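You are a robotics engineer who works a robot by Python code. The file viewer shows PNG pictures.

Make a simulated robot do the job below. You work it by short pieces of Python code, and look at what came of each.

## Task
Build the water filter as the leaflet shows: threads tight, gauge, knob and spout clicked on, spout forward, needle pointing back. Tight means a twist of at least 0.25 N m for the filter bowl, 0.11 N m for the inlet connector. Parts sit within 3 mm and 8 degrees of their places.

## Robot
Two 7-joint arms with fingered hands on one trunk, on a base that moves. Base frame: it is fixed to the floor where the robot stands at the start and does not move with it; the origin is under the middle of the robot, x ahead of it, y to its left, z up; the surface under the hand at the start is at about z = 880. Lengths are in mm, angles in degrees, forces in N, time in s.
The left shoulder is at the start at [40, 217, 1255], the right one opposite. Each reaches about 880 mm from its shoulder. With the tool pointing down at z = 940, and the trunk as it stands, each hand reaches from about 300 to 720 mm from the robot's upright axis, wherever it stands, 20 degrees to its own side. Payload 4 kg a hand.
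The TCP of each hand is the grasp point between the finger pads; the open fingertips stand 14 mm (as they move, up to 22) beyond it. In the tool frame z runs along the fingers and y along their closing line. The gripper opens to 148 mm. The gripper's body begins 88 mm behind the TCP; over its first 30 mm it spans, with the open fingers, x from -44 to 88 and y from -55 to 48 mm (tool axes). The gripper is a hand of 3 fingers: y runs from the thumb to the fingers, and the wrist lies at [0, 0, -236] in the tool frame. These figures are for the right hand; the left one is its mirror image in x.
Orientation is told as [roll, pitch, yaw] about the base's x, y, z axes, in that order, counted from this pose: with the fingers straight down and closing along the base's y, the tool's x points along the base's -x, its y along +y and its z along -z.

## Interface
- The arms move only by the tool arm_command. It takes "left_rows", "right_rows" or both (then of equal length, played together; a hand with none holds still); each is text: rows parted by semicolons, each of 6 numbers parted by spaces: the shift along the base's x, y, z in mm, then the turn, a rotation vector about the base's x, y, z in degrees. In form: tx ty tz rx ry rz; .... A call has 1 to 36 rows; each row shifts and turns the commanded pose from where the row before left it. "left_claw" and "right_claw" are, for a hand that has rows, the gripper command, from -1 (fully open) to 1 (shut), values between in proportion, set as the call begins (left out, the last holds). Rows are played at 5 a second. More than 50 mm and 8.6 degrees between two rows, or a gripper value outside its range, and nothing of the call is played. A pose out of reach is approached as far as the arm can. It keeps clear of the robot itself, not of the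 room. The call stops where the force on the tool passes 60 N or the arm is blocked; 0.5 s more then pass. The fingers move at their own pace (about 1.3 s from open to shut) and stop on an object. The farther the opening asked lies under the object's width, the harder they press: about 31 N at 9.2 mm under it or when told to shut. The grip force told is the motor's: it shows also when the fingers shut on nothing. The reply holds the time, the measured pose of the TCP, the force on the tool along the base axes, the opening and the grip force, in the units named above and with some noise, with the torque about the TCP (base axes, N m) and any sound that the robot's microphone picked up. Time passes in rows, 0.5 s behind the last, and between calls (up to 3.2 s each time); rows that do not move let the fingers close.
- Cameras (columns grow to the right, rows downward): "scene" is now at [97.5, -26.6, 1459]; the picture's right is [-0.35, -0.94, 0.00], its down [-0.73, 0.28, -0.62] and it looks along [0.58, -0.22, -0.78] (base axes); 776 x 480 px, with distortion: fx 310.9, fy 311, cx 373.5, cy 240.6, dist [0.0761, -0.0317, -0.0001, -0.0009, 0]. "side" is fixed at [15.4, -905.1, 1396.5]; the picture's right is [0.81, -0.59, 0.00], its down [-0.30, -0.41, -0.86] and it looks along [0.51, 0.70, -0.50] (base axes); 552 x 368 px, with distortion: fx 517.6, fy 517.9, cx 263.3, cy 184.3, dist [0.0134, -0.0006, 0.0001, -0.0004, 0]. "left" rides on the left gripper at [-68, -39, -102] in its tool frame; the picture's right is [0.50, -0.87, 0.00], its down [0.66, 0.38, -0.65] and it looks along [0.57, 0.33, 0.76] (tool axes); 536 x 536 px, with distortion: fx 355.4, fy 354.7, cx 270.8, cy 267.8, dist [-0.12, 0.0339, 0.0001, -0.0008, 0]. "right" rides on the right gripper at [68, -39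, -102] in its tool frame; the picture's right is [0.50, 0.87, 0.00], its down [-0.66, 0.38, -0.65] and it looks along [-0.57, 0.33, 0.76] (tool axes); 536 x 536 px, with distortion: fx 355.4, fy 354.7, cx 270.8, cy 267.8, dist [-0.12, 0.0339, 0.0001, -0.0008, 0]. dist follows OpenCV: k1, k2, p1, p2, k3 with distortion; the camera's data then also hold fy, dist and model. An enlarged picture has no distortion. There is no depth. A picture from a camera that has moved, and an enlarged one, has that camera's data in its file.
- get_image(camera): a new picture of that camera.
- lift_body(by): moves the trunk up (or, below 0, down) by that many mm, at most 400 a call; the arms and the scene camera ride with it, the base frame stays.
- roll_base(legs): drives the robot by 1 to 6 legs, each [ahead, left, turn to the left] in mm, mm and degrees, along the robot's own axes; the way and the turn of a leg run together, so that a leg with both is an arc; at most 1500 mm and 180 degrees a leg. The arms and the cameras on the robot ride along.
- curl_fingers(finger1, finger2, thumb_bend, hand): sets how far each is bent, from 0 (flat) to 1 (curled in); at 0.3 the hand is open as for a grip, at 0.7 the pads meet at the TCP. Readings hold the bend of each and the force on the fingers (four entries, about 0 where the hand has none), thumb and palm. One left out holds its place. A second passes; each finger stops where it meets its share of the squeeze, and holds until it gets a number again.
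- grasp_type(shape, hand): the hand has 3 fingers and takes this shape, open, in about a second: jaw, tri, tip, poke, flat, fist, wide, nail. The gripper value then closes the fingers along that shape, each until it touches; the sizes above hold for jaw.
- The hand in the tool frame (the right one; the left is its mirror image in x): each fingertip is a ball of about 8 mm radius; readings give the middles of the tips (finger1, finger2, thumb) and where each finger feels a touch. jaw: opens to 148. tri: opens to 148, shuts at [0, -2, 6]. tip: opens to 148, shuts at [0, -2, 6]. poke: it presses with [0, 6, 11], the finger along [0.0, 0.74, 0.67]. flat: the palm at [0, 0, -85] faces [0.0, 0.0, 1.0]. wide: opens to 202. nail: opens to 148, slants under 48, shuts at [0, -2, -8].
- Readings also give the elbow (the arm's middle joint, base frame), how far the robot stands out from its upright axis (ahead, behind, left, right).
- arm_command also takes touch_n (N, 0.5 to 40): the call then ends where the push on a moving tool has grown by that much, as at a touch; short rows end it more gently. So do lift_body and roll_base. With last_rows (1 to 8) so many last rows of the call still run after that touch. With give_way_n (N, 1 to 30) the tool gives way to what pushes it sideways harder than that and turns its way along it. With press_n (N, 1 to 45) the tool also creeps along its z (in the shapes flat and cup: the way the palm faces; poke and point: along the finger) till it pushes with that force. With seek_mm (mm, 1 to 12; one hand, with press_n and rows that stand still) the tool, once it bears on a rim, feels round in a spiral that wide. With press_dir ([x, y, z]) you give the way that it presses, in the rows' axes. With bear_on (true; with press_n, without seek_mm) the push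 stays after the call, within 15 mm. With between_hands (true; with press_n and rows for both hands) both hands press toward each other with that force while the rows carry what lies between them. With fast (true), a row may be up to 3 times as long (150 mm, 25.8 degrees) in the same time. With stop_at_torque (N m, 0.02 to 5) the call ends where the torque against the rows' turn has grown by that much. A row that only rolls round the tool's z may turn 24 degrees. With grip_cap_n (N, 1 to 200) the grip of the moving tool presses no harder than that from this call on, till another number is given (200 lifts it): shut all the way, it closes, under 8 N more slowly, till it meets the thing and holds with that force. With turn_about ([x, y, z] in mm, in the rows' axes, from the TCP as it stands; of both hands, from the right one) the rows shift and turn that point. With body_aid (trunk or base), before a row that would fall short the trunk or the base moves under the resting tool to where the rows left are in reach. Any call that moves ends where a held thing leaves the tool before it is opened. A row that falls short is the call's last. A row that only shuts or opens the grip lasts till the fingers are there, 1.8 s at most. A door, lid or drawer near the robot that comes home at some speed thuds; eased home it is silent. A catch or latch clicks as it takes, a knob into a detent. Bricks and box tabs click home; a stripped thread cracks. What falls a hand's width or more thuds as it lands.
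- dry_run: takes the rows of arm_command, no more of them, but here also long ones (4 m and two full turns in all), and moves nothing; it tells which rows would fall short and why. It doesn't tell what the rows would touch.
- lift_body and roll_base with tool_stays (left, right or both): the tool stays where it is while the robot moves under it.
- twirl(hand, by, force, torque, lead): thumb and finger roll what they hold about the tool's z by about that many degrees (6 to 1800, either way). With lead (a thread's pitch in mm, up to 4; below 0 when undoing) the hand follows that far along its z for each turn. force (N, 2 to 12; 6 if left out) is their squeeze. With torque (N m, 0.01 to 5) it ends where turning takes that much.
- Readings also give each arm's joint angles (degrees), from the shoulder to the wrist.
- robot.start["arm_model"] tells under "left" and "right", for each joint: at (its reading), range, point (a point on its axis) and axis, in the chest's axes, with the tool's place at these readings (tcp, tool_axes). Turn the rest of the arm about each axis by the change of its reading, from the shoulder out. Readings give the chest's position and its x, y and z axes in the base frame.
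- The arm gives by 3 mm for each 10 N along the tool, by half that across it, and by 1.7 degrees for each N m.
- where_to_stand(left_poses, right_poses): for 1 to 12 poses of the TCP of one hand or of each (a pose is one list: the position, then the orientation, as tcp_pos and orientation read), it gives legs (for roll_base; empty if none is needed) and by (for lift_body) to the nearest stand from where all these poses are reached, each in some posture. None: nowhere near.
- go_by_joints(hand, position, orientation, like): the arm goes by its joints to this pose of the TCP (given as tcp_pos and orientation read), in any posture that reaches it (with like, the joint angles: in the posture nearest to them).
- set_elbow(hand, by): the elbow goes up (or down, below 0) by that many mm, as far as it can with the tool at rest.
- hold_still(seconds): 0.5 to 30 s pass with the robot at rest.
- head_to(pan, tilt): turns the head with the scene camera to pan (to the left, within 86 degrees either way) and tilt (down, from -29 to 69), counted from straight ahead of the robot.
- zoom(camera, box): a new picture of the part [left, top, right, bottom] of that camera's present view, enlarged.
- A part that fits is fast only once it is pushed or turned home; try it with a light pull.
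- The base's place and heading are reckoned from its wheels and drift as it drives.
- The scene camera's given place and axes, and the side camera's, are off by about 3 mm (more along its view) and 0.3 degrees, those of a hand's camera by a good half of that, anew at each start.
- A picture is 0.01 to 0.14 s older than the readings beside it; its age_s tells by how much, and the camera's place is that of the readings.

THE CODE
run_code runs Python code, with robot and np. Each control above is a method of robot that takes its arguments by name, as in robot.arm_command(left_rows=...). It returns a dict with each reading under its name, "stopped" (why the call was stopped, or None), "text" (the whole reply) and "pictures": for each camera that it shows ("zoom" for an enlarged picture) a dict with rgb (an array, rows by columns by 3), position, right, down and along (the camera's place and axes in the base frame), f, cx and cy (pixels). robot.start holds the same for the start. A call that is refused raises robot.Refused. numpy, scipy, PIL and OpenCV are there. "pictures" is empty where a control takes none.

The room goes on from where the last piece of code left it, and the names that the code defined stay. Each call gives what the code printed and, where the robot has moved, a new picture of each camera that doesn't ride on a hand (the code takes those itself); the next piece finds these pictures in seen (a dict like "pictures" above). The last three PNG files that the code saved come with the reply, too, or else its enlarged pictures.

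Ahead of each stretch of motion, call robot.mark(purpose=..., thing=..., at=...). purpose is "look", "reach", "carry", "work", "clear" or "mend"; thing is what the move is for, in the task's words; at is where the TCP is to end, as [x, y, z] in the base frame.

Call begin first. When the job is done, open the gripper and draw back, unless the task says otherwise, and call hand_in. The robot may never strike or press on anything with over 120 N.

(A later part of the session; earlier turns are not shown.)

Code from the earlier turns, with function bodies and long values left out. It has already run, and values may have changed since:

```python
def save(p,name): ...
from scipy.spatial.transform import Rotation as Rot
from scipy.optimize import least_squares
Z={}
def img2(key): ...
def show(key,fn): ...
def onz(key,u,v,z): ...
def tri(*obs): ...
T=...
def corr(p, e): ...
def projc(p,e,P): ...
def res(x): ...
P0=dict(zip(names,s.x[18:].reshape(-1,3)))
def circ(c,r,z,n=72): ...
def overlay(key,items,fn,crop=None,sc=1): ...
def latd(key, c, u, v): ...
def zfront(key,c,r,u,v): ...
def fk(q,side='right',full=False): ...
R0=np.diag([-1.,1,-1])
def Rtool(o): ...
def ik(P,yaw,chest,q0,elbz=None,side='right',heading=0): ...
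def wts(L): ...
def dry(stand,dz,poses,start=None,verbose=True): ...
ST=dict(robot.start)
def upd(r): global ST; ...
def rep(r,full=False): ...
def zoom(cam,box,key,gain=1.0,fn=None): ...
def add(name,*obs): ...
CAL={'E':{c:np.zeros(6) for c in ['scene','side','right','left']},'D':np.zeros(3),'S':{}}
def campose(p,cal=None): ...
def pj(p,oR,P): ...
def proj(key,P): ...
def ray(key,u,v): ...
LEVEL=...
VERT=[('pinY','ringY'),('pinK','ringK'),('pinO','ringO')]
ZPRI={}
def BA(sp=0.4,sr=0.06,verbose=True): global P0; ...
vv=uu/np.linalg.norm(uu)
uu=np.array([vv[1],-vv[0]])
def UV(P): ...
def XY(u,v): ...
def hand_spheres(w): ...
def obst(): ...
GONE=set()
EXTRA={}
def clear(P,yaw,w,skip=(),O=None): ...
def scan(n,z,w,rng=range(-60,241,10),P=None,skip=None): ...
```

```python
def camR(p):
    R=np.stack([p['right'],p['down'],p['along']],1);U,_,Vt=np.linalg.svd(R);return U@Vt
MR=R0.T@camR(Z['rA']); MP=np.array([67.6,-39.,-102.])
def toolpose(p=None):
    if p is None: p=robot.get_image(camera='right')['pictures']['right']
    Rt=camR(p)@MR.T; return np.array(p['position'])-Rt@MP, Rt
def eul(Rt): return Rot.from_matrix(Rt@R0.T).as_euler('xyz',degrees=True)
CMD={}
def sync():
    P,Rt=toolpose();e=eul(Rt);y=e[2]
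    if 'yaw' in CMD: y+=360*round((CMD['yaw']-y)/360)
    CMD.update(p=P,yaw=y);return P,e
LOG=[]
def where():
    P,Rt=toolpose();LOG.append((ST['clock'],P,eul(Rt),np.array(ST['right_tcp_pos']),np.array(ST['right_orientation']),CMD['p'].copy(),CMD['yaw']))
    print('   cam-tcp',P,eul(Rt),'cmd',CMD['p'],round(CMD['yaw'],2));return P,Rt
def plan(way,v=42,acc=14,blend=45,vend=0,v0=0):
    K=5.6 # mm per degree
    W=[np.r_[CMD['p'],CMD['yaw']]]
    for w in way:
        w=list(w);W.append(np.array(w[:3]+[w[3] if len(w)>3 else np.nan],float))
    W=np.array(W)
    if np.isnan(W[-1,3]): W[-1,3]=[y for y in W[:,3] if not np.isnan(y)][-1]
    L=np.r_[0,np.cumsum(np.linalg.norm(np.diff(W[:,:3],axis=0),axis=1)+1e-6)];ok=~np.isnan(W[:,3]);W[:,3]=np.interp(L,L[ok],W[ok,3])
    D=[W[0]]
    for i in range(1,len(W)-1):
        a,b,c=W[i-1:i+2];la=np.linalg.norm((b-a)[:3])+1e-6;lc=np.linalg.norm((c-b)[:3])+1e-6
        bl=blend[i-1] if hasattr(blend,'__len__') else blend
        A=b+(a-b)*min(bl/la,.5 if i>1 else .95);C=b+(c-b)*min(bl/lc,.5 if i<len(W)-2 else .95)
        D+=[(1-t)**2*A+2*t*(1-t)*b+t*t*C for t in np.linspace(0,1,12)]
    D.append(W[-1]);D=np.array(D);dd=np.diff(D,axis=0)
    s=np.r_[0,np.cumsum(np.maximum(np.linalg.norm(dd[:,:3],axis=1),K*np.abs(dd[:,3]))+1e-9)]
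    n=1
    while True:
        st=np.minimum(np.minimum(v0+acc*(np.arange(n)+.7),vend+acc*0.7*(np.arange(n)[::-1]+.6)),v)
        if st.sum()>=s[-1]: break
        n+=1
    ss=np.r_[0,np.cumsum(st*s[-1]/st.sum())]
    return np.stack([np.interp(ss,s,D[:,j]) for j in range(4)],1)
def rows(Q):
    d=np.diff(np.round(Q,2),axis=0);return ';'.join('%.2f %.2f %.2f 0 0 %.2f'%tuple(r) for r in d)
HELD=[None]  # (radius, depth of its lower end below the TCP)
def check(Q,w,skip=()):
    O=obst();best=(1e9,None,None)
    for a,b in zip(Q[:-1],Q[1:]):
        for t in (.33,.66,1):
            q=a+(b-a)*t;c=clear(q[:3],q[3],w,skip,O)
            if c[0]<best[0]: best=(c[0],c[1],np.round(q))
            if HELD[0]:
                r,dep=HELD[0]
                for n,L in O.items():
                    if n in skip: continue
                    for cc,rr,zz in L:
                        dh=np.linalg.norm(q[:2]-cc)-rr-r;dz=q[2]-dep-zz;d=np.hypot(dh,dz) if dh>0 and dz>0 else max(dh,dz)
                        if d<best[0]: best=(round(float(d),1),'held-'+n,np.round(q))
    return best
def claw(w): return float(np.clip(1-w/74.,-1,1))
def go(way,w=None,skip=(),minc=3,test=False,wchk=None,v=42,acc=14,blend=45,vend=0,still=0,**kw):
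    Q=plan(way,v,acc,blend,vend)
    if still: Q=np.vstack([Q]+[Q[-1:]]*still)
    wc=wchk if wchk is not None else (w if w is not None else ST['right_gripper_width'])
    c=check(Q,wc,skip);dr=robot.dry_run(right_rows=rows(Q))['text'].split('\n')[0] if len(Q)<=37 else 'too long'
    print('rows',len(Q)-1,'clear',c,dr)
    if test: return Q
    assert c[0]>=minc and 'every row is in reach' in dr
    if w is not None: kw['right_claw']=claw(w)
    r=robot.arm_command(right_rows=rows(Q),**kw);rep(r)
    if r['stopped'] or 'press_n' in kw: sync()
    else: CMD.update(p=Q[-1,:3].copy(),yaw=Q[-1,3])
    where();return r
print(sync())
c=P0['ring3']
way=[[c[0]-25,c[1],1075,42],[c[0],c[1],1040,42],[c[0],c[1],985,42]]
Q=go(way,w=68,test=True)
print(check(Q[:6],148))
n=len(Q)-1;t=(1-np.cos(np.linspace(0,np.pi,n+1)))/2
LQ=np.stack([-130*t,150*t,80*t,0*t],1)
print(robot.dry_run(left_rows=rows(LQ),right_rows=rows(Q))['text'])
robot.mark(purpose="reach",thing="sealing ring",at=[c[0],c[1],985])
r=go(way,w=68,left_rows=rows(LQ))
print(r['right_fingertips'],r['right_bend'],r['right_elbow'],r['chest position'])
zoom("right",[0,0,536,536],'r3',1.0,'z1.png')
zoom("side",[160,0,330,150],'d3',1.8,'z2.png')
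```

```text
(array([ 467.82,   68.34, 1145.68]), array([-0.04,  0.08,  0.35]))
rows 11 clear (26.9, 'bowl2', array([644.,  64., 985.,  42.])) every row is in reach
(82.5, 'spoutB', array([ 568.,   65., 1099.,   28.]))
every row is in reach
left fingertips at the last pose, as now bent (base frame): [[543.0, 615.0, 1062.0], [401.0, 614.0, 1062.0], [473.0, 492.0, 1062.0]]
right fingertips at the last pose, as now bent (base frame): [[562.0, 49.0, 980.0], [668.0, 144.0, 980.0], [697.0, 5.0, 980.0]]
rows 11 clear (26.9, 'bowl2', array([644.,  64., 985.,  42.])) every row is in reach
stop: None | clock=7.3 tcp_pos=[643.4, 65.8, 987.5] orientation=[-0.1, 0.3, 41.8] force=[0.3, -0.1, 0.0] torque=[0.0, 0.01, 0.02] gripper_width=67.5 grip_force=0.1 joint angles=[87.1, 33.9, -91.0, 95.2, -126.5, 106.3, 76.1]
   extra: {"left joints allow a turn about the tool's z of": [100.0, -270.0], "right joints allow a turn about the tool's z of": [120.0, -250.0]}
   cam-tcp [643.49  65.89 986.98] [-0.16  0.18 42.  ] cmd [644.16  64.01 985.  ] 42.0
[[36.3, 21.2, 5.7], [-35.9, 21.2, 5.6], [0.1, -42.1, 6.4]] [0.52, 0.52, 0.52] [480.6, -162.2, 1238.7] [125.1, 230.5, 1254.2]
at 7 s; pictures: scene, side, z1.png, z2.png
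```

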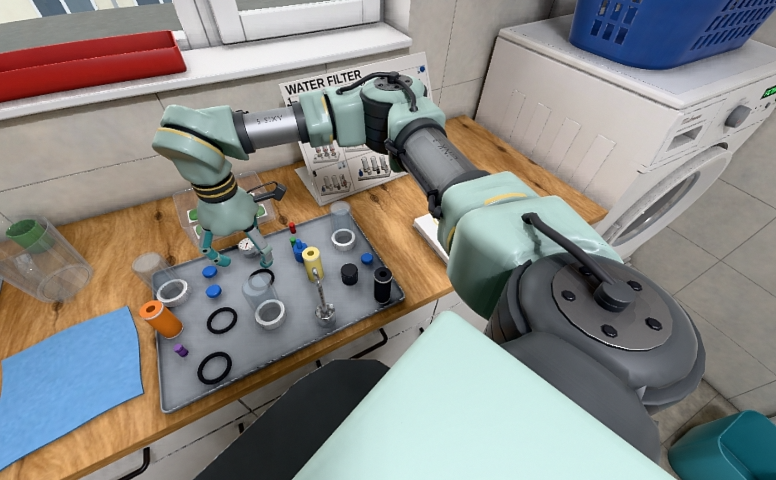

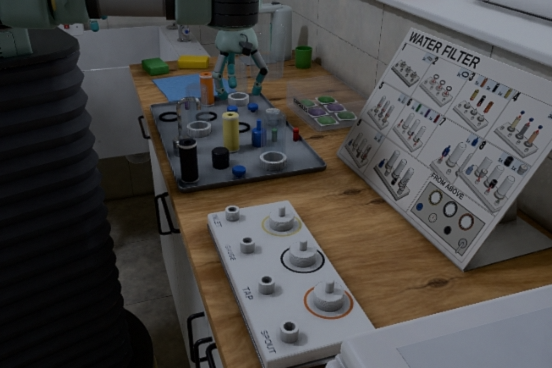

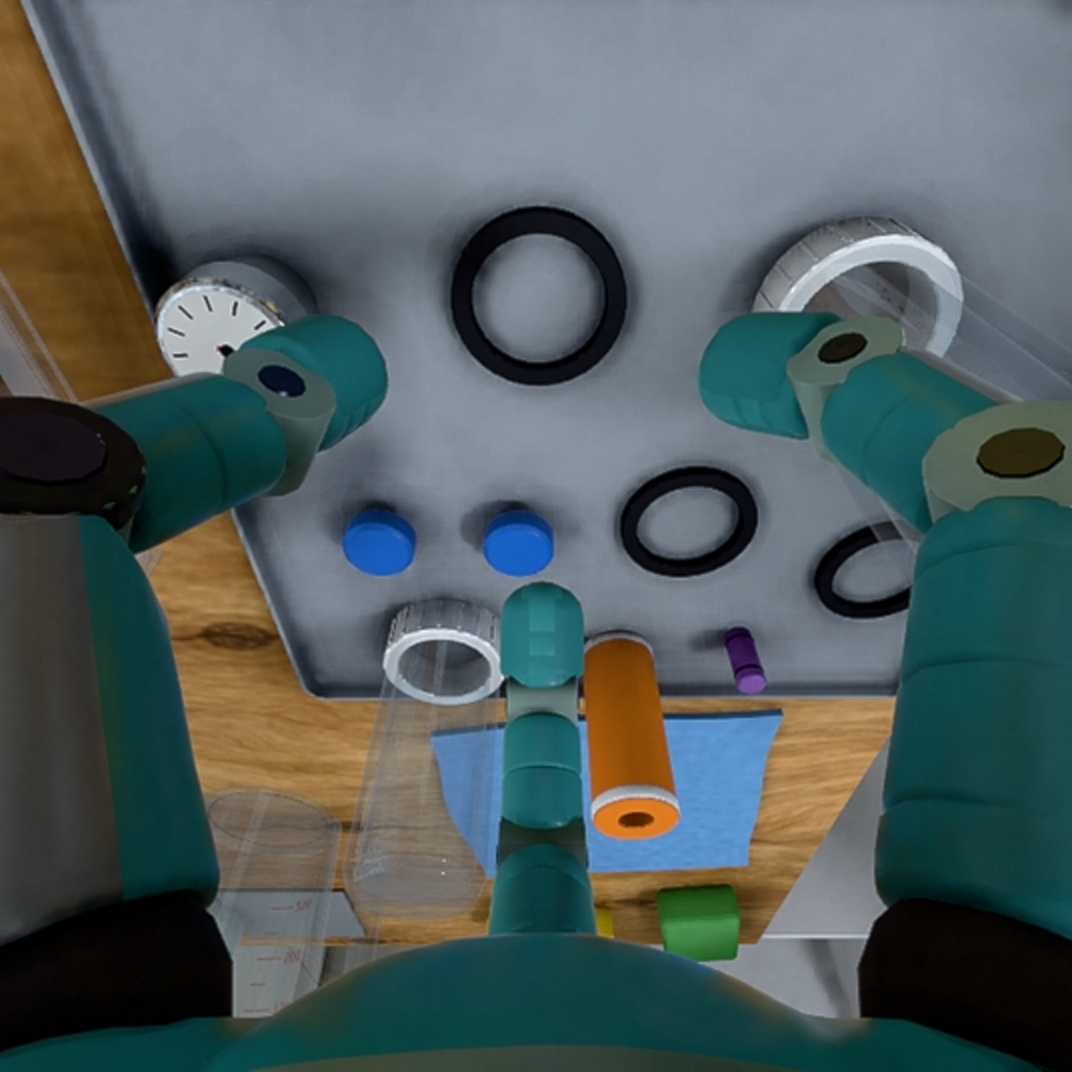

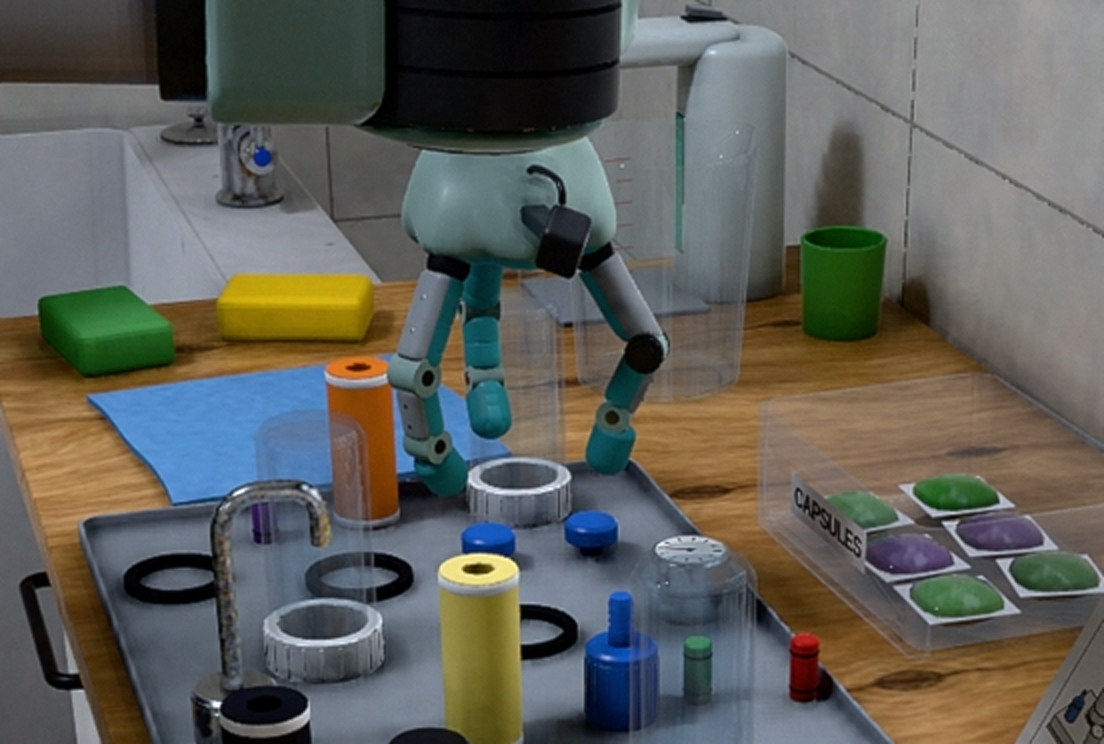

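```python
zoom("right",[160,90,400,330],'r3A',1.0,'z1.png')
add('ring3',('r3',539,295));add('ring2',('r3',688,521));add('cO',('r3',634,819));add('cap2',('r3',378,548));add('cap3',('r3',518,548));add('purple',('r3',751,682))
BA(0.8,0.12,verbose=True)
P,Rt=toolpose()
for n,a,b in [('th kn',(645,353),(45,447)),('th d',(611,419),(281,381)),('f1 kn',(427,378),(1020,452)),('f1 d',(437,447),(842,347))]:
    x,e=tri(('d3',*a),('r3',*b));x=Rt.T@(x-P);ang=np.radians(270 if n[0]=='t' else 30)
    print(n,x,e,'r',x[:2]@[np.cos(ang),np.sin(ang)],'lat',x[:2]@[-np.sin(ang),np.cos(ang)])
```

```text
cost 59.2 n 160
scene [ 2.91 -1.79  1.38  0.05  0.03  0.08] [1.35 1.35 1.64 0.11 0.11 0.1 ]
side [-1.29  0.02 -1.3  -0.03  0.01  0.07] [1.59 1.43 2.49 0.05 0.08 0.09]
right [-0.21  0.48  5.14 -0.04 -0.01  0.03] [0.85 0.95 1.58 0.09 0.09 0.09]
left [-0.5   1.2   1.09 -0.04 -0.01 -0.02] [1.06 1.21 1.75 0.12 0.12 0.12]
D [0.33 1.6  0.18]
left0 [-0.33  0.45  0.16  0.04  0.03  0.01]
right0 [ 0.87 -0.2  -0.05  0.01 -0.03 -0.01]
right1 [-0.13  0.36 -0.11  0.02 -0.03 -0.04]
right_7.3 [-0.12 -0.06 -0.15 -0.02  0.02  0.02]
scene0 [-0.24 -0.26  0.28  0.07 -0.03 -0.04]
scene1 [ 0.25 -0.33 -0.18 -0.05  0.04  0.  ]
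pinY [ 453.35 -351.04  946.62] [1.47 1.54 1.64]
pinK [ 423.9  -440.96  946.66] [1.61 1.68 1.64]
pinO [ 394.15 -530.93  946.58] [1.76 1.85 1.64]
inlet [ 398.76 -287.64  928.62] [1.39 1.46 1.63]
gaugeP [ 370.45 -373.4   928.52] [1.53 1.6  1.63]
tap [ 340.81 -463.21  928.58] [1.67 1.76 1.64]
spoutP [ 312.37 -548.94  928.53] [1.82 1.92 1.64]
ringY [ 453.25 -351.2   910.87] [1.47 1.54 1.69]
ringK [ 423.86 -441.09  910.97] [1.61 1.68 1.69]
ringO [ 394.13 -531.13  910.9 ] [1.76 1.85 1.69]
cY [565.55 -23.96 967.38] [1.1  1.14 1.61]
cK [425.79 -89.07 967.45] [1.15 1.19 1.6 ]
gauge [727.05  39.07 917.13] [1.29 1.23 1.77]
red [710.99 -69.83 912.22] [1.28 1.27 1.72]
green [669.67 -43.3  912.25] [1.22 1.22 1.72]
conn [631.31 -36.59 942.35] [1.18 1.19 1.68]
knob [507.45 -73.02 919.22] [1.13 1.17 1.66]
cap1 [ 513.8  -132.42  900.65] [1.19 1.25 1.71]
cap2 [731.74 131.32 900.61] [1.26 1.22 1.73]
cap3 [680.04 149.07 900.57] [1.18 1.19 1.72]
bowl1 [ 597.05 -135.15  902.61] [1.24 1.27 1.72]
bowl3 [736.08 205.6  902.68] [1.31 1.27 1.73]
purple [604.16 248.03 912.09] [1.14 1.21 1.71]
cO [662.43 242.01 967.53] [1.18 1.21 1.62]
bowl2 [552.77  97.01 902.66] [1.08 1.12 1.73]
ring1 [539.16 222.82 885.7 ] [1.07 1.15 1.73]
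ring2 [614.45 169.78 885.65] [1.12 1.16 1.73]
ring3 [643.37  63.98 885.74] [1.14 1.14 1.73]
spoutB [468.89  25.67 917.72] [1.08 1.09 1.71]
[]
th kn [  8.17 -63.91 -43.52] [0.77, 0.77] r 63.909883205749 lat 8.17458098662822
th d [  7.1  -48.35 -11.76] [0.16, 0.16] r 48.35008222800426 lat 7.102037300703188
f1 kn [ 57.53  23.56 -42.85] [0.31, 0.31] r 61.60207798688658 lat -8.362289816463527
f1 d [51.64 21.88 -8.75] [0.12, 0.12] r 55.66253529920468 lat -6.870989022808235
at 7 s; pictures: z1.png
```

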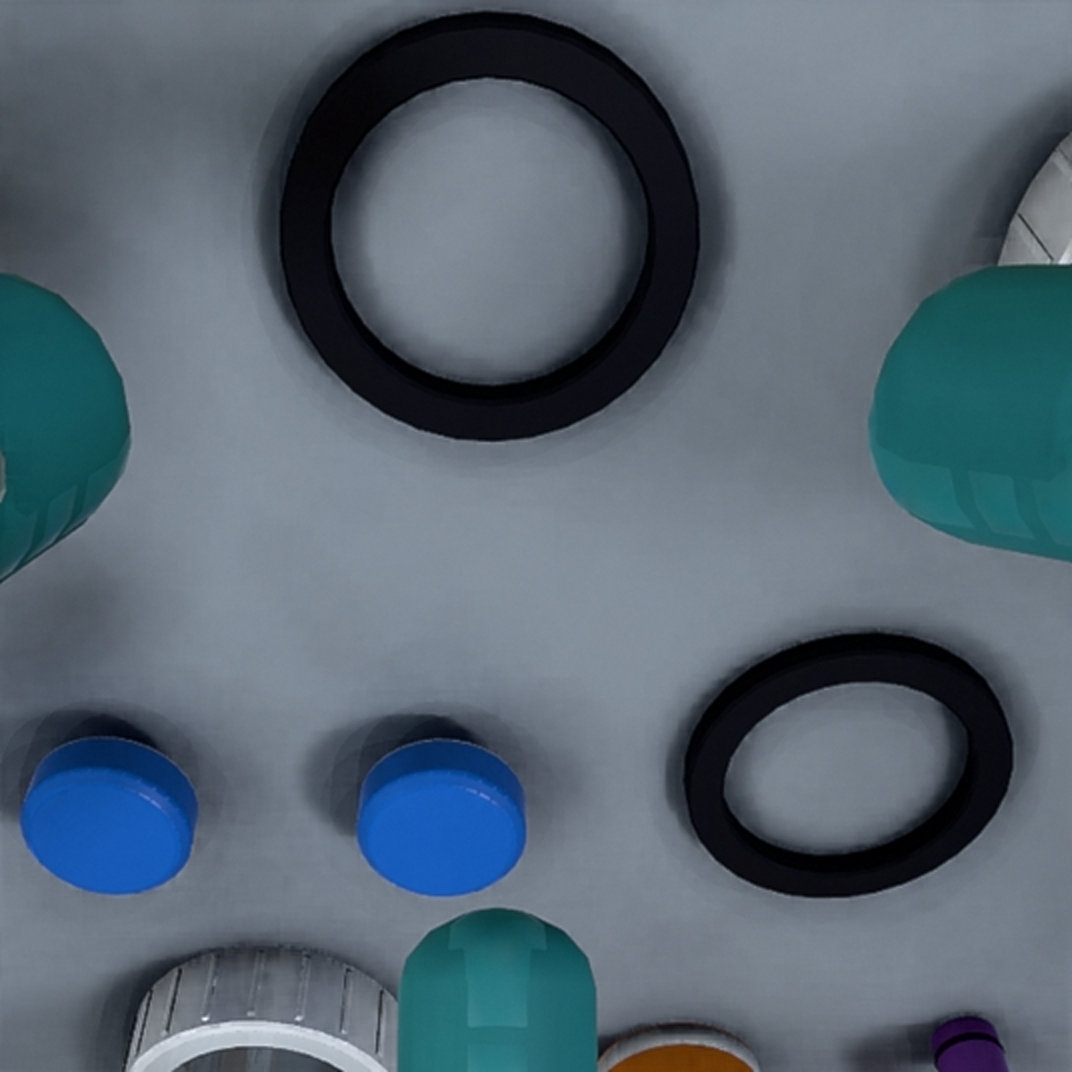

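```python
import inspect
def hand_spheres(w):
    rt=w/2+8; S=[]
    for ang in [30,150,270]:
        sl=np.interp(w,[0,68,148],[14,14,0]) if ang!=270 else np.interp(w,[0,68,148],[10,7,0])
        base=np.array([40,-88.]);dj=np.array([rt+sl,6-np.sqrt(20**2-sl**2)]);L1,L2=51,34.5
        d=np.linalg.norm(dj-base);d=min(d,L1+L2-0.01);a=(L1*L1-L2*L2+d*d)/(2*d);h=np.sqrt(max(L1*L1-a*a,0));e=(dj-base)/np.linalg.norm(dj-base)
        kn=base+a*e+h*np.array([e[1],-e[0]])
        seg=[(np.array([rt+1,5.]),dj,9.5),(dj,kn,10),(kn,base,11)]
        c,s=np.cos(np.radians(ang)),np.sin(np.radians(ang))
        for A,B,r in seg:
            for t in np.linspace(0,1,6):
                p=A+(B-A)*t;S.append([p[0]*c,p[0]*s,p[1],r])
        S.append([38*c,38*s,-100,15])
    for ang in range(0,360,30):
        c,s=np.cos(np.radians(ang)),np.sin(np.radians(ang));S.append([30*c,30*s,-99,14]);S.append([25*c,25*s,-125,18])
    S.append([0,0,-99,14])
    S+= [[73,-42,-109,19],[58,-33.5,-109,9],[47,-27,-109,9]]
    return np.array(S)
def resync():
    P,Rt=toolpose();CMD['p']=P;return P
def cmd(rws,**kw):
    if not isinstance(rws,str): rws=';'.join(' '.join('%.2f'%v for v in (list(r)+[0]*6)[:6]) for r in rws)
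    r=robot.arm_command(right_rows=rws,**kw);rep(r);P,e=sync();print('   at',P,e);return r
ZERO=[0,0,0]
resync();c=P0['ring3']
robot.mark(purpose="reach",thing="sealing ring",at=[c[0],c[1],897])
go([[c[0],c[1],902.5,42]],skip=('ring3',),v=30)
P=resync()
r=cmd([[c[0]-P[0],c[1]-P[1],-2]]+[[0,0,-1.5]]*6+[[0,0,1.0]],touch_n=2,last_rows=1)
print(r['right_finger forces'],r['right_fingertips'])
zoom("right",[0,0,536,536],'r4',1.0,'z1.png')
zoom("side",[200,80,290,140],'d4',1.8,'z2.png')
```

```text
rows 6 clear (15.8, 'cap3', array([643.,  64., 902.,  42.])) every row is in reach
stop: None | clock=9.0 tcp_pos=[641.1, 64.2, 902.9] orientation=[0.0, 0.2, 41.8] force=[0.6, -0.1, 1.9] torque=[0.07, -0.01, 0.0] gripper_width=67.6 grip_force=0.1 joint angles=[77.9, 33.1, -92.1, 92.2, -130.7, 98.2, 78.5]
   extra: {'right_touch': [None, [-33.8, 19.7, 11.8], None], "right joints allow a turn about the tool's z of": [110.0, -260.0]}
   cam-tcp [642.09  63.22 902.54] [-0.08  0.   42.03] cmd [643.37  63.98 902.5 ] 42.0
stop: None | clock=10.5 tcp_pos=[643.6, 65.3, 900.4] orientation=[0.1, 0.1, 41.9] force=[0.0, 0.6, 1.4] torque=[0.03, -0.03, -0.02] gripper_width=68.0 grip_force=0.1 joint angles=[77.6, 32.9, -92.0, 91.6, -130.6, 97.9, 78.3]
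   extra: {'right_touch': [None, [-31.7, 19.0, 9.6], None], "right joints allow a turn about the tool's z of": [110.0, -260.0], 'a touch in row 4; it went on from row 8': ''}
   at [643.73  65.1  901.83] [ 0.06 -0.08 42.04]
[0.1, 0.6, 0.1, 0.0, 0.1, 0.0] [[36.3, 21.2, 5.7], [-36.8, 21.3, 5.8], [0.1, -42.1, 6.4]]
at 11 s; pictures: scene, side, z1.png, z2.png
```

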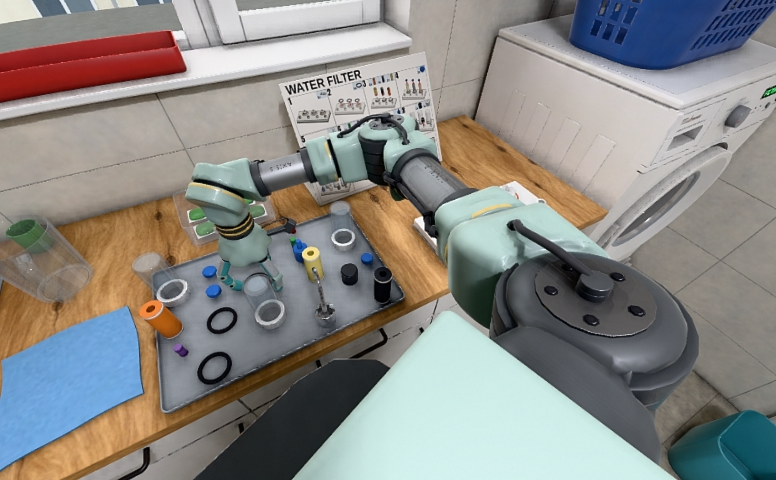

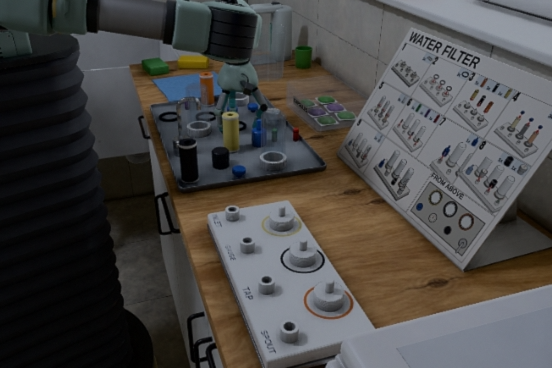

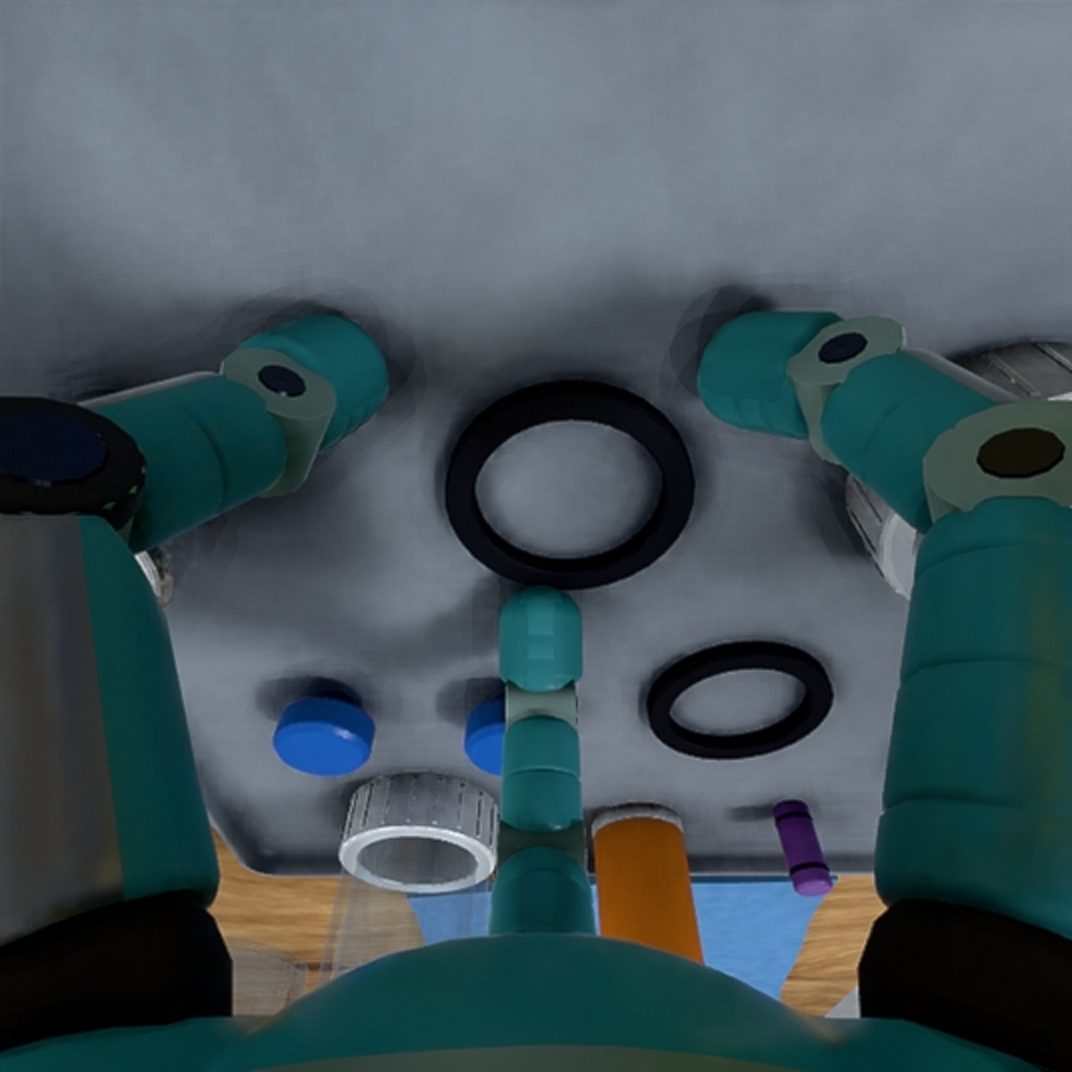

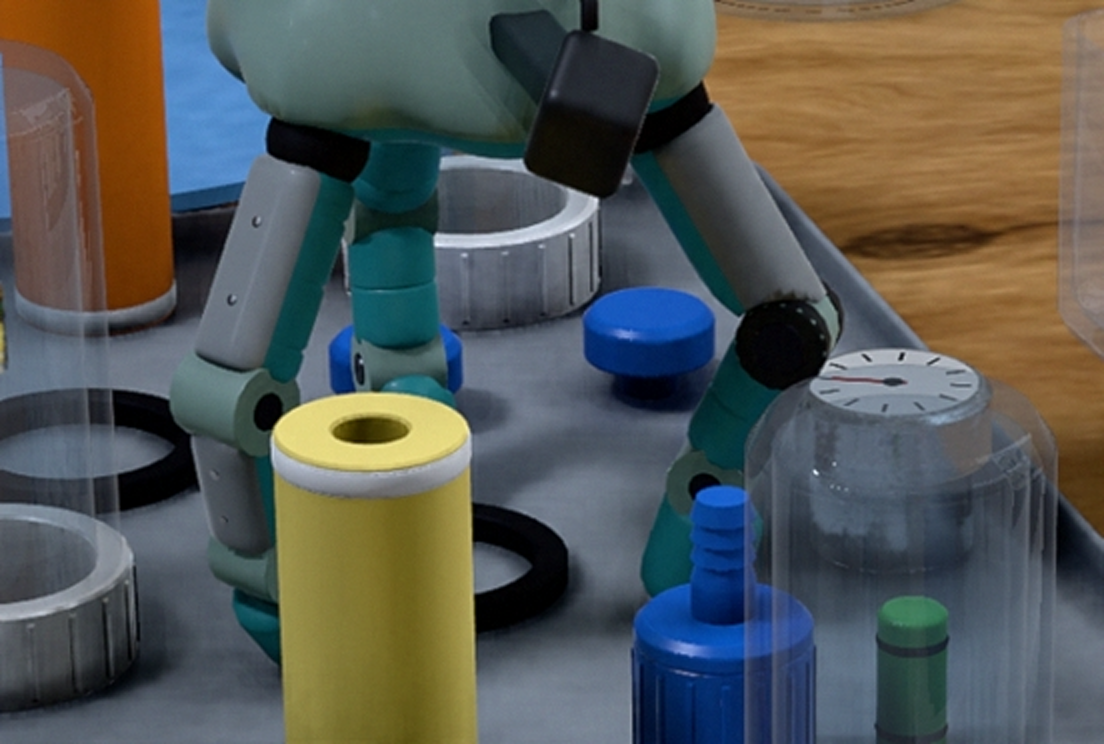

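```python
for n,uv in [('ring3',(570,483)),('ring2',(740,700)),('cap2',(323,749)),('purple',(812,884)),('bowl3',(418,858))]:
    print(n,proj('r4',P0[n]),uv,onz('r4',*uv,P0[n][2])-P0[n])
P,Rt=toolpose()
tips=np.array(ST['right_fingertips'])@Rt.T+P
print(tips,proj('r4',tips),proj('d4',tips))
overlay('r4',[circ(P0['ring3'],27.8,888.7),circ(P0['ring2'],27.8,888.7),tips],'z1.png')
overlay('d4',[circ(P0['ring3'],27.8,888.7),circ(P0['ring2'],27.8,888.7),tips],'z2.png')
```

```text
ring3 [[541.5  443.62]] (570, 483) [-2.81 11.75  0.  ]
ring2 [[739.17 697.75]] (740, 700) [-0.1   1.27  0.  ]
cap2 [[322.67 742.92]] (323, 749) [1.62 2.9  0.  ]
purple [[813.88 882.53]] (812, 884) [0.68 1.13 0.  ]
bowl3 [[419.2  856.64]] (418, 858) [0.91 0.91 0.  ]
[[602.58  56.55 896.1 ]
 [656.8  105.57 896.11]
 [671.85  33.78 895.39]] [[745.7  380.72]
 [542.43 619.22]
 [338.38 379.36]] [[319.26 598.29]
 [416.77 452.87]
 [682.34 554.81]]
at 11 s; pictures: z1.png, z2.png
```

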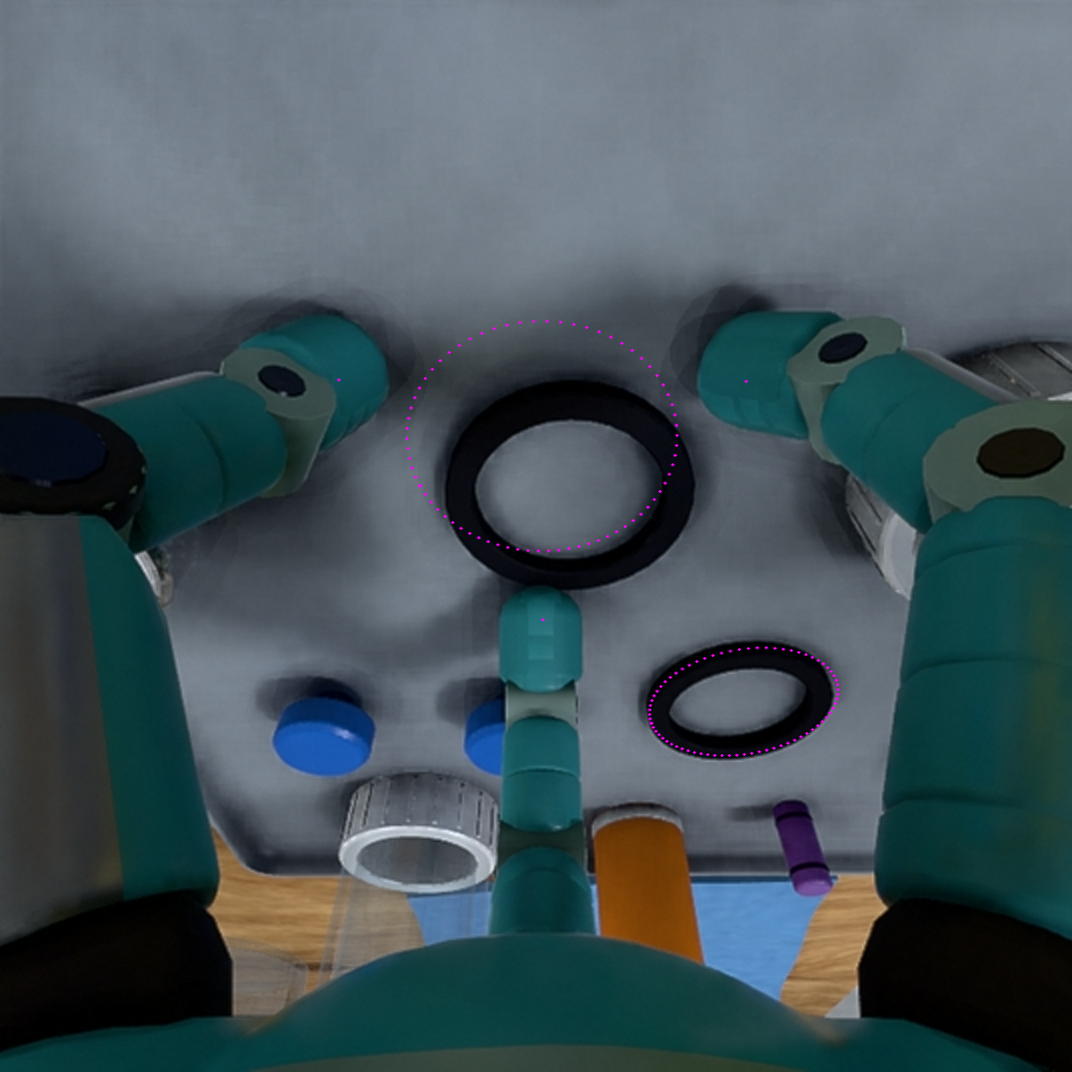

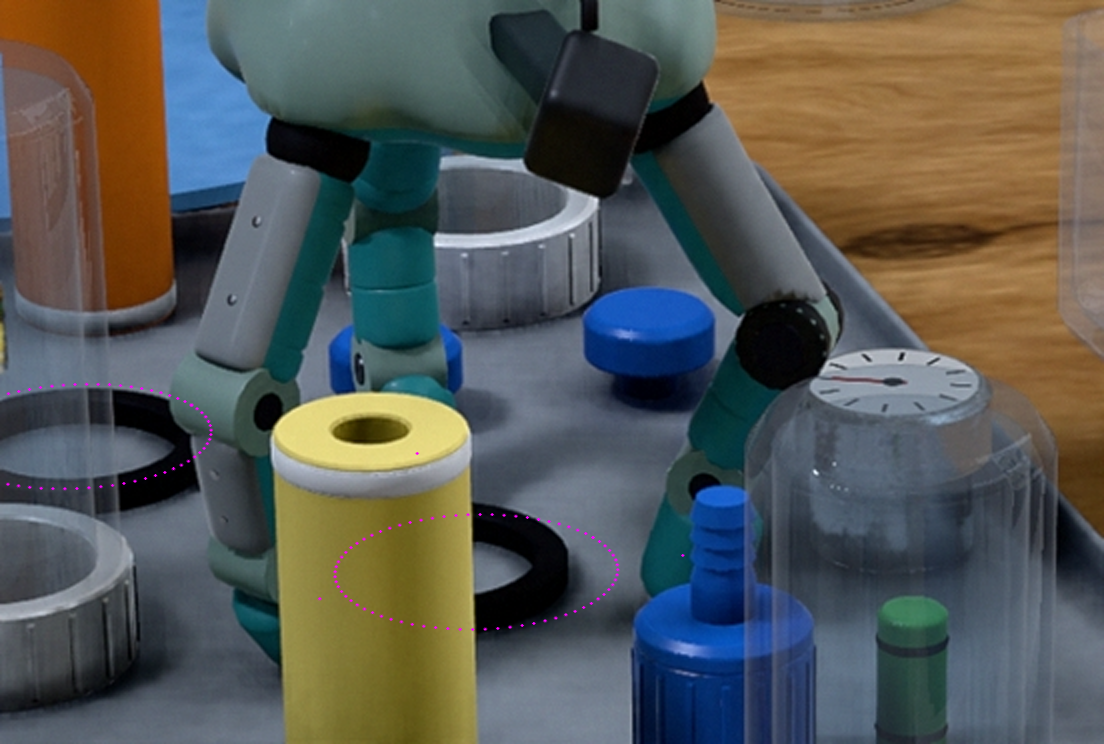

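```python
zoom("right",[200,160,370,330],'r4A',1.3,'z1.png')
overlay('d3',[circ(P0['ring3'],27.8,888.7),circ(P0['ring2'],27.8,888.7)],'z2.png',crop=[280,500,680,720],sc=2)
overlay('r3A',[circ(P0['ring3'],27.8,888.7),circ(P0['ring2'],27.8,888.7)],'z3.png')
print(ST['text'])
```

```text
clock: 10.5
left_tcp_pos: [472.2, 572.6, 1068.4]
left_orientation: [0.0, 0.2, 0.3]
left_force: [0.0, 1.1, 0.6]
left_torque: [0.04, -0.02, -0.02]
left_gripper_width: 148.1
left_grip_force: 0.1
left_shape: jaw
left_bend: [0.3, 0.3, 0.3]
left_finger forces: [0.0, 0.0, 0.0, 0.0, 0.2, 0.0]
left_fingertips: [[-71.4, 40.3, 6.4], [70.4, 40.5, 6.5], [0.1, -81.7, 5.9]]
left_joint angles: [102.0, 72.7, -92.9, 129.5, -120.4, 115.6, -71.4]
left_elbow: [291.0, 788.3, 1279.8]
right_tcp_pos: [643.6, 65.3, 900.4]
right_orientation: [0.1, 0.1, 41.9]
right_force: [0.0, 0.6, 1.4]
right_torque: [0.03, -0.03, -0.02]
right_gripper_width: 68.0
right_grip_force: 0.1
right_shape: jaw
right_bend: [0.52, 0.51, 0.52]
right_finger forces: [0.1, 0.6, 0.1, 0.0, 0.1, 0.0]
right_fingertips: [[36.3, 21.2, 5.7], [-36.8, 21.3, 5.8], [0.1, -42.1, 6.4]]
right_touch: [-, [-31.7, 19.0, 9.6], -]
right_joint angles: [77.6, 32.9, -92.0, 91.6, -130.6, 97.9, 78.3]
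right_elbow: [476.1, -157.2, 1184.7]
right joints allow a turn about the tool's z of: [110.0, -260.0]
a touch in row 4; it went on from row 8
trunk travel left (down, up): [-425.0, 81.0]
robot x, y, heading: [119.6, 229.9, 0.6]
stands out: [582.0, 276.0, 625.0, 456.0]
chest position: [125.0, 230.5, 1254.2]
chest axes: [[1.0, 0.0055, -0.004], [-0.0055, 1.0, -0.0009], [0.004, 0.0009, 1.0]]
head pan, tilt: [-45.9, 49.0]
at 11 s; pictures: z1.png, z2.png, z3.png
```

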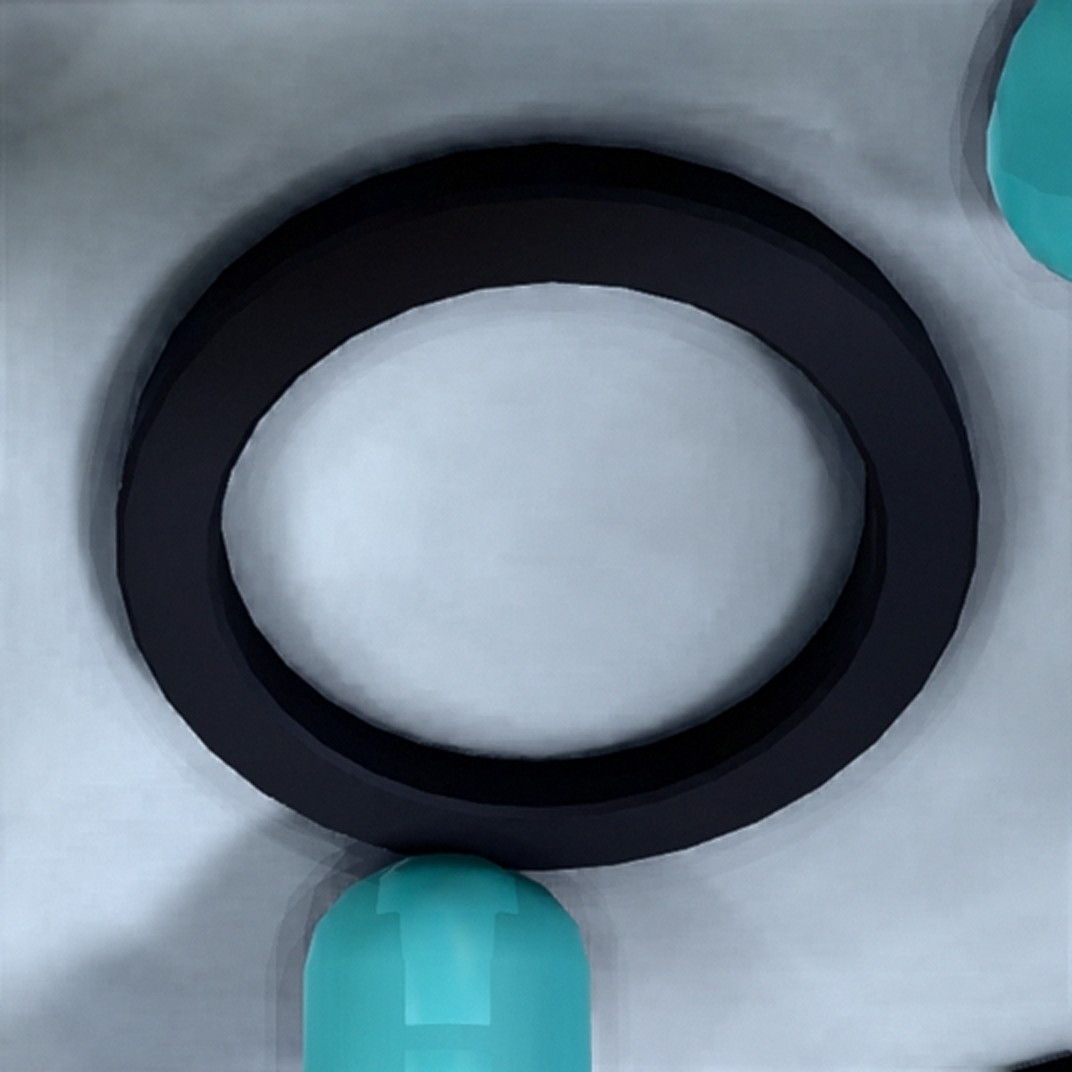

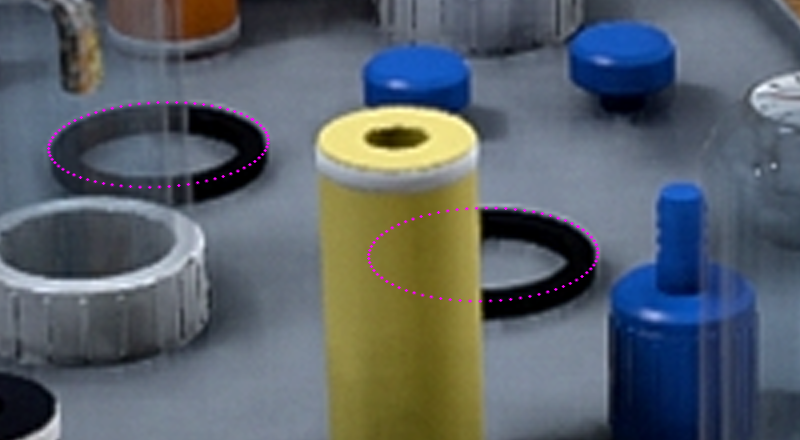

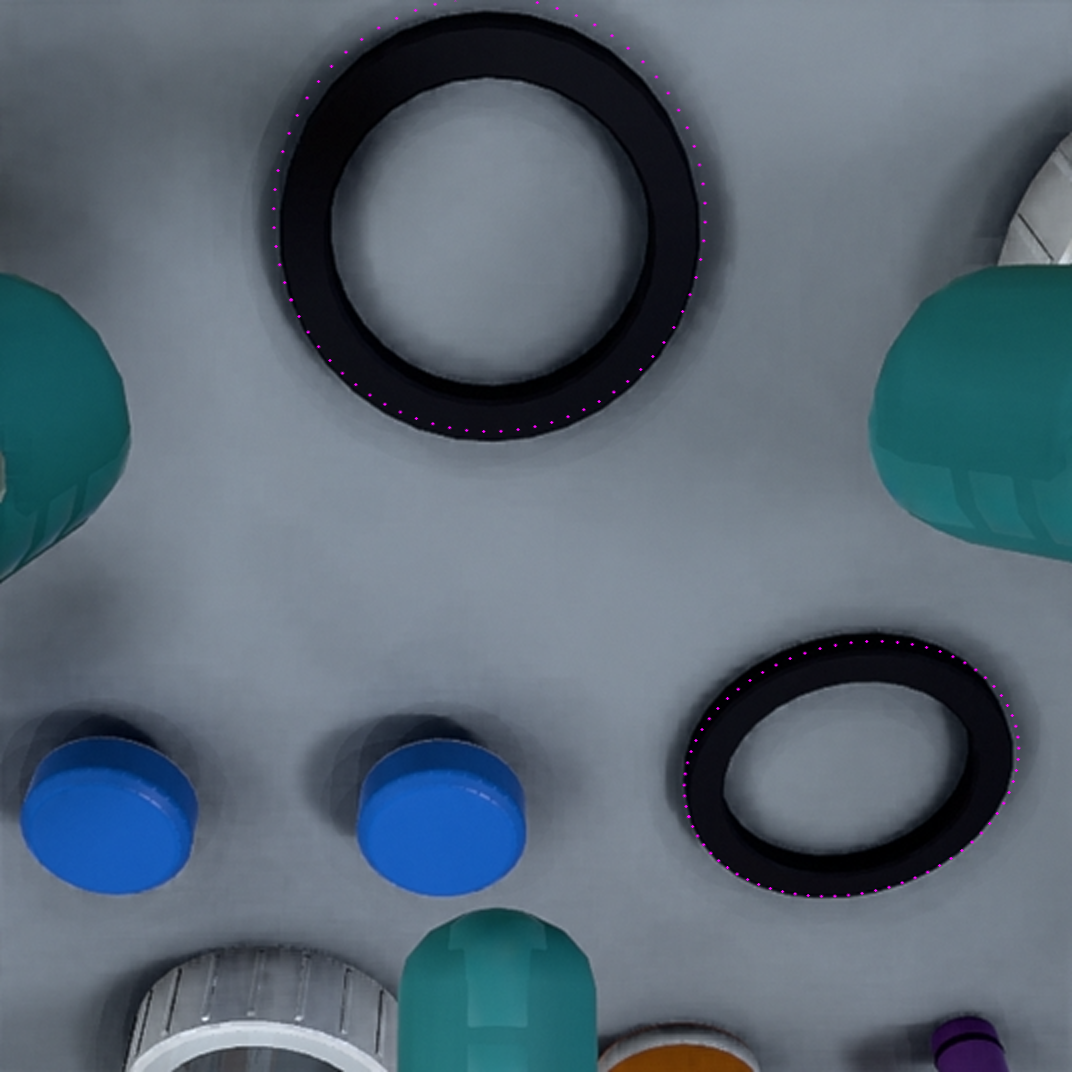

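```python
from scipy.ndimage import map_coordinates, gaussian_filter
def arcpts(key,c,r,h,part,ax=(0,0),n=90,lim=75):
    """circle of radius r at height h on the axis through c (tilted by ax deg); part: near/far/all/(a0,a1) from the camera's direction"""
    o,_=campose(Z[key]);a0=np.arctan2(o[1]-c[1],o[0]-c[0])
    if part=='near': a=np.linspace(-lim,lim,n)
    elif part=='far': a=180+np.linspace(-lim,lim,n)
    elif part=='all': a=np.linspace(0,360,2*n,endpoint=False)
    else: a=np.linspace(part[0],part[1],n)
    a=np.radians(a)+a0
    R=Rot.from_rotvec(np.radians([ax[0],ax[1],0])).as_matrix()
    N=np.stack([np.cos(a),np.sin(a),0*a],1)@R.T;Tn=np.stack([-np.sin(a),np.cos(a),0*a],1)@R.T
    return np.array(c)+N*r+R[:,2]*h,N,Tn
def linepts(key,c,r,h0,h1,side,ax=(0,0),n=40):
    o,_=campose(Z[key]);R=Rot.from_rotvec(np.radians([ax[0],ax[1],0])).as_matrix()
    w=R.T@(o-np.array(c));a=np.arctan2(w[1],w[0])+side*np.arccos(r/np.hypot(w[0],w[1]))
    N=R@np.array([np.cos(a),np.sin(a),0]);h=np.linspace(h0,h1,n)
    return np.array(c)+N*r+h[:,None]*R[:,2],np.tile(N,(n,1)),np.tile(R[:,2],(n,1))
IMC={}
def getim(key):
    if key not in IMC or IMC[key][0] is not Z[key]:
        a=np.sqrt(Z[key]['rgb'].astype(float)/255)*255
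        IMC[key]=(Z[key],gaussian_filter(a,(0.7,0.7,0)))
    return IMC[key][1]
def teal(key,q):
    a=Z[key]['rgb'].astype(float);c=np.stack([map_coordinates(a[...,i],[(q[:,1]+.5)/2-.5,(q[:,0]+.5)/2-.5],order=1,mode='nearest') for i in range(3)],1)
    return (c[:,1]>1.35*c[:,0]+6)&(c[:,2]>1.3*c[:,0]+4)&(c[:,2]<1.35*c[:,1])&(c[:,2]>0.75*c[:,1])
def edges(key,pts,N,Tn,s,pol,minG=2.0,noteal=True):
    q=proj(key,pts);t=proj(key,pts+Tn*0.01)-q;t/=np.linalg.norm(t,axis=1)[:,None];n=np.stack([t[:,1],-t[:,0]],1)
    n*=np.sign(np.sum(n*(proj(key,pts+N*0.01)-q),1))[:,None]
    d=np.arange(-s-1,s+1.01,0.5);S=q[:,None]+n[:,None]*d[None,:,None];A=getim(key)
    xy=[(S[...,1]+.5)/2-.5,(S[...,0]+.5)/2-.5]
    V=np.stack([map_coordinates(A[...,i],xy,order=1,mode='nearest') for i in range(3)],-1)
    G=(V[:,4:]-V[:,:-4])/2;dd=d[2:-2]
    g=np.linalg.norm(G,axis=2)/1.73 if pol is None else G@(np.array(pol,float)*np.ones(3)/np.linalg.norm(np.array(pol,float)*np.ones(3))/1.73)
    g=gaussian_filter(g,(0,1.2))
    i=np.argmax(g*(1-0.25*(dd/s)**2),1);k=np.arange(len(q));ok=(g[k,i]>minG)&(i>0)&(i<len(dd)-1)
    i=np.clip(i,1,len(dd)-2);den=g[k,i-1]-2*g[k,i]+g[k,i+1];off=np.clip(0.5*(g[k,i-1]-g[k,i+1])/np.where(den<-1e-6,den,-1e9),-1,1)
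    e=q+n*(dd[i]+off*.5)[:,None];H,W=A.shape[:2]
    ok&=(e[:,0]>3)&(e[:,1]>3)&(e[:,0]<2*W-4)&(e[:,1]<2*H-4)
    if noteal: ok&=~(teal(key,e+n*4)|teal(key,e-n*4))
    return e,n,ok
def fit(model,x0,prior=None,ss=(30,14,7,4),fn=None,sig=1.0,quiet=False):
    """model(x)-> list of (key,(pts,N,T),polarity outward)"""
    x=np.array(x0,float);pr=np.array(prior if prior is not None else [1e3]*len(x),float)
    for s in ss:
        M=model(x);Ed=[edges(k,*g,s,pol) for k,g,pol in M]
        def res(x):
            r=[np.sum((proj(k,g[0])-e)*n,1)[ok]/sig for (k,g,pol),(e,n,ok) in zip(model(x),Ed)]
            return np.r_[np.concatenate(r),(x-x0)/pr*3]
        so=least_squares(res,x,loss='cauchy',f_scale=max(1,s/5),x_scale='jac');x=so.x
    r=res(x)[:-len(x)];
    if not quiet: print('fit',x,'n',[int(ok.sum()) for _,_,ok in Ed],'med',round(float(np.median(np.abs(r))),2))
    if fn:
        M=model(x);keys=list(dict.fromkeys(k for k,_,_ in M))
        for i,k in enumerate(keys): overlay(k,[g[0][::2] for kk,g,_ in M if kk==k],fn if i==0 else fn.replace('.png','_%d.png'%i))
    return x
def ringmodel(key,c,ro,ri,t,ax=(0,0),ch=0.0):
    return [(key,arcpts(key,c,ro,t,'far',ax),1),(key,arcpts(key,c,ro,0,'near',ax,lim=60),1),(key,arcpts(key,c,ri,t,'near',ax),-1),(key,arcpts(key,c,ri,0,'far',ax,lim=60),-1)]
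for k in ['r3A','r2A']:
  for n in ['ring2','ring3']:
    print(k,n,end=' ');fit(lambda x:ringmodel(k,[x[0],x[1],882.7],x[2],x[3],x[4]),[*P0[n][:2],27.5,21,6])
x=fit(lambda x:sum([ringmodel(k,x[:3],x[3],x[4],x[5]) for k in ['r3A','r2A','s2A','d2A']],[]),[*P0['ring2'][:2],882.7,27.5,21,6],ss=(10,7,4))
x=fit(lambda x:ringmodel('r4A',[x[0],x[1],882.7],x[2],x[3],x[4]),[640.6,75.7,27,20.5,6],ss=(50,30,14,7,4),fn='z1.png')
x=fit(lambda x:ringmodel('r4A',x[:3],27.5,21,6,x[3:5]),[640.6,75.7,882.7,0,0],ss=(50,30,14,7,4),fn='z2.png')
```

```text
r3A ring2 fit [614.83 172.01  27.42  21.08   4.49] n [90, 90, 90, 90] med 0.14
r3A ring3 fit [644.2   66.47  27.44  21.11   4.5 ] n [90, 90, 90, 90] med 0.23
r2A ring2 fit [615.94 170.21  27.51  21.04   4.08] n [90, 90, 90, 90] med 0.24
r2A ring3 fit [645.03  64.56  27.38  21.13   4.41] n [90, 90, 90, 90] med 0.15
fit [614.54 169.77 885.34  27.82  20.5    2.49] n [86, 76, 53, 90, 90, 90, 90, 90, 90, 90, 90, 90, 90, 36, 88, 1] med 0.84
fit [641.98  79.87  27.78  21.37   4.86] n [79, 90, 89, 90] med 0.37
fit [641.95  79.98 882.11   2.72  -0.22] n [24, 67, 63, 81] med 1.26
at 11 s; pictures: z1.png, z2.png
```

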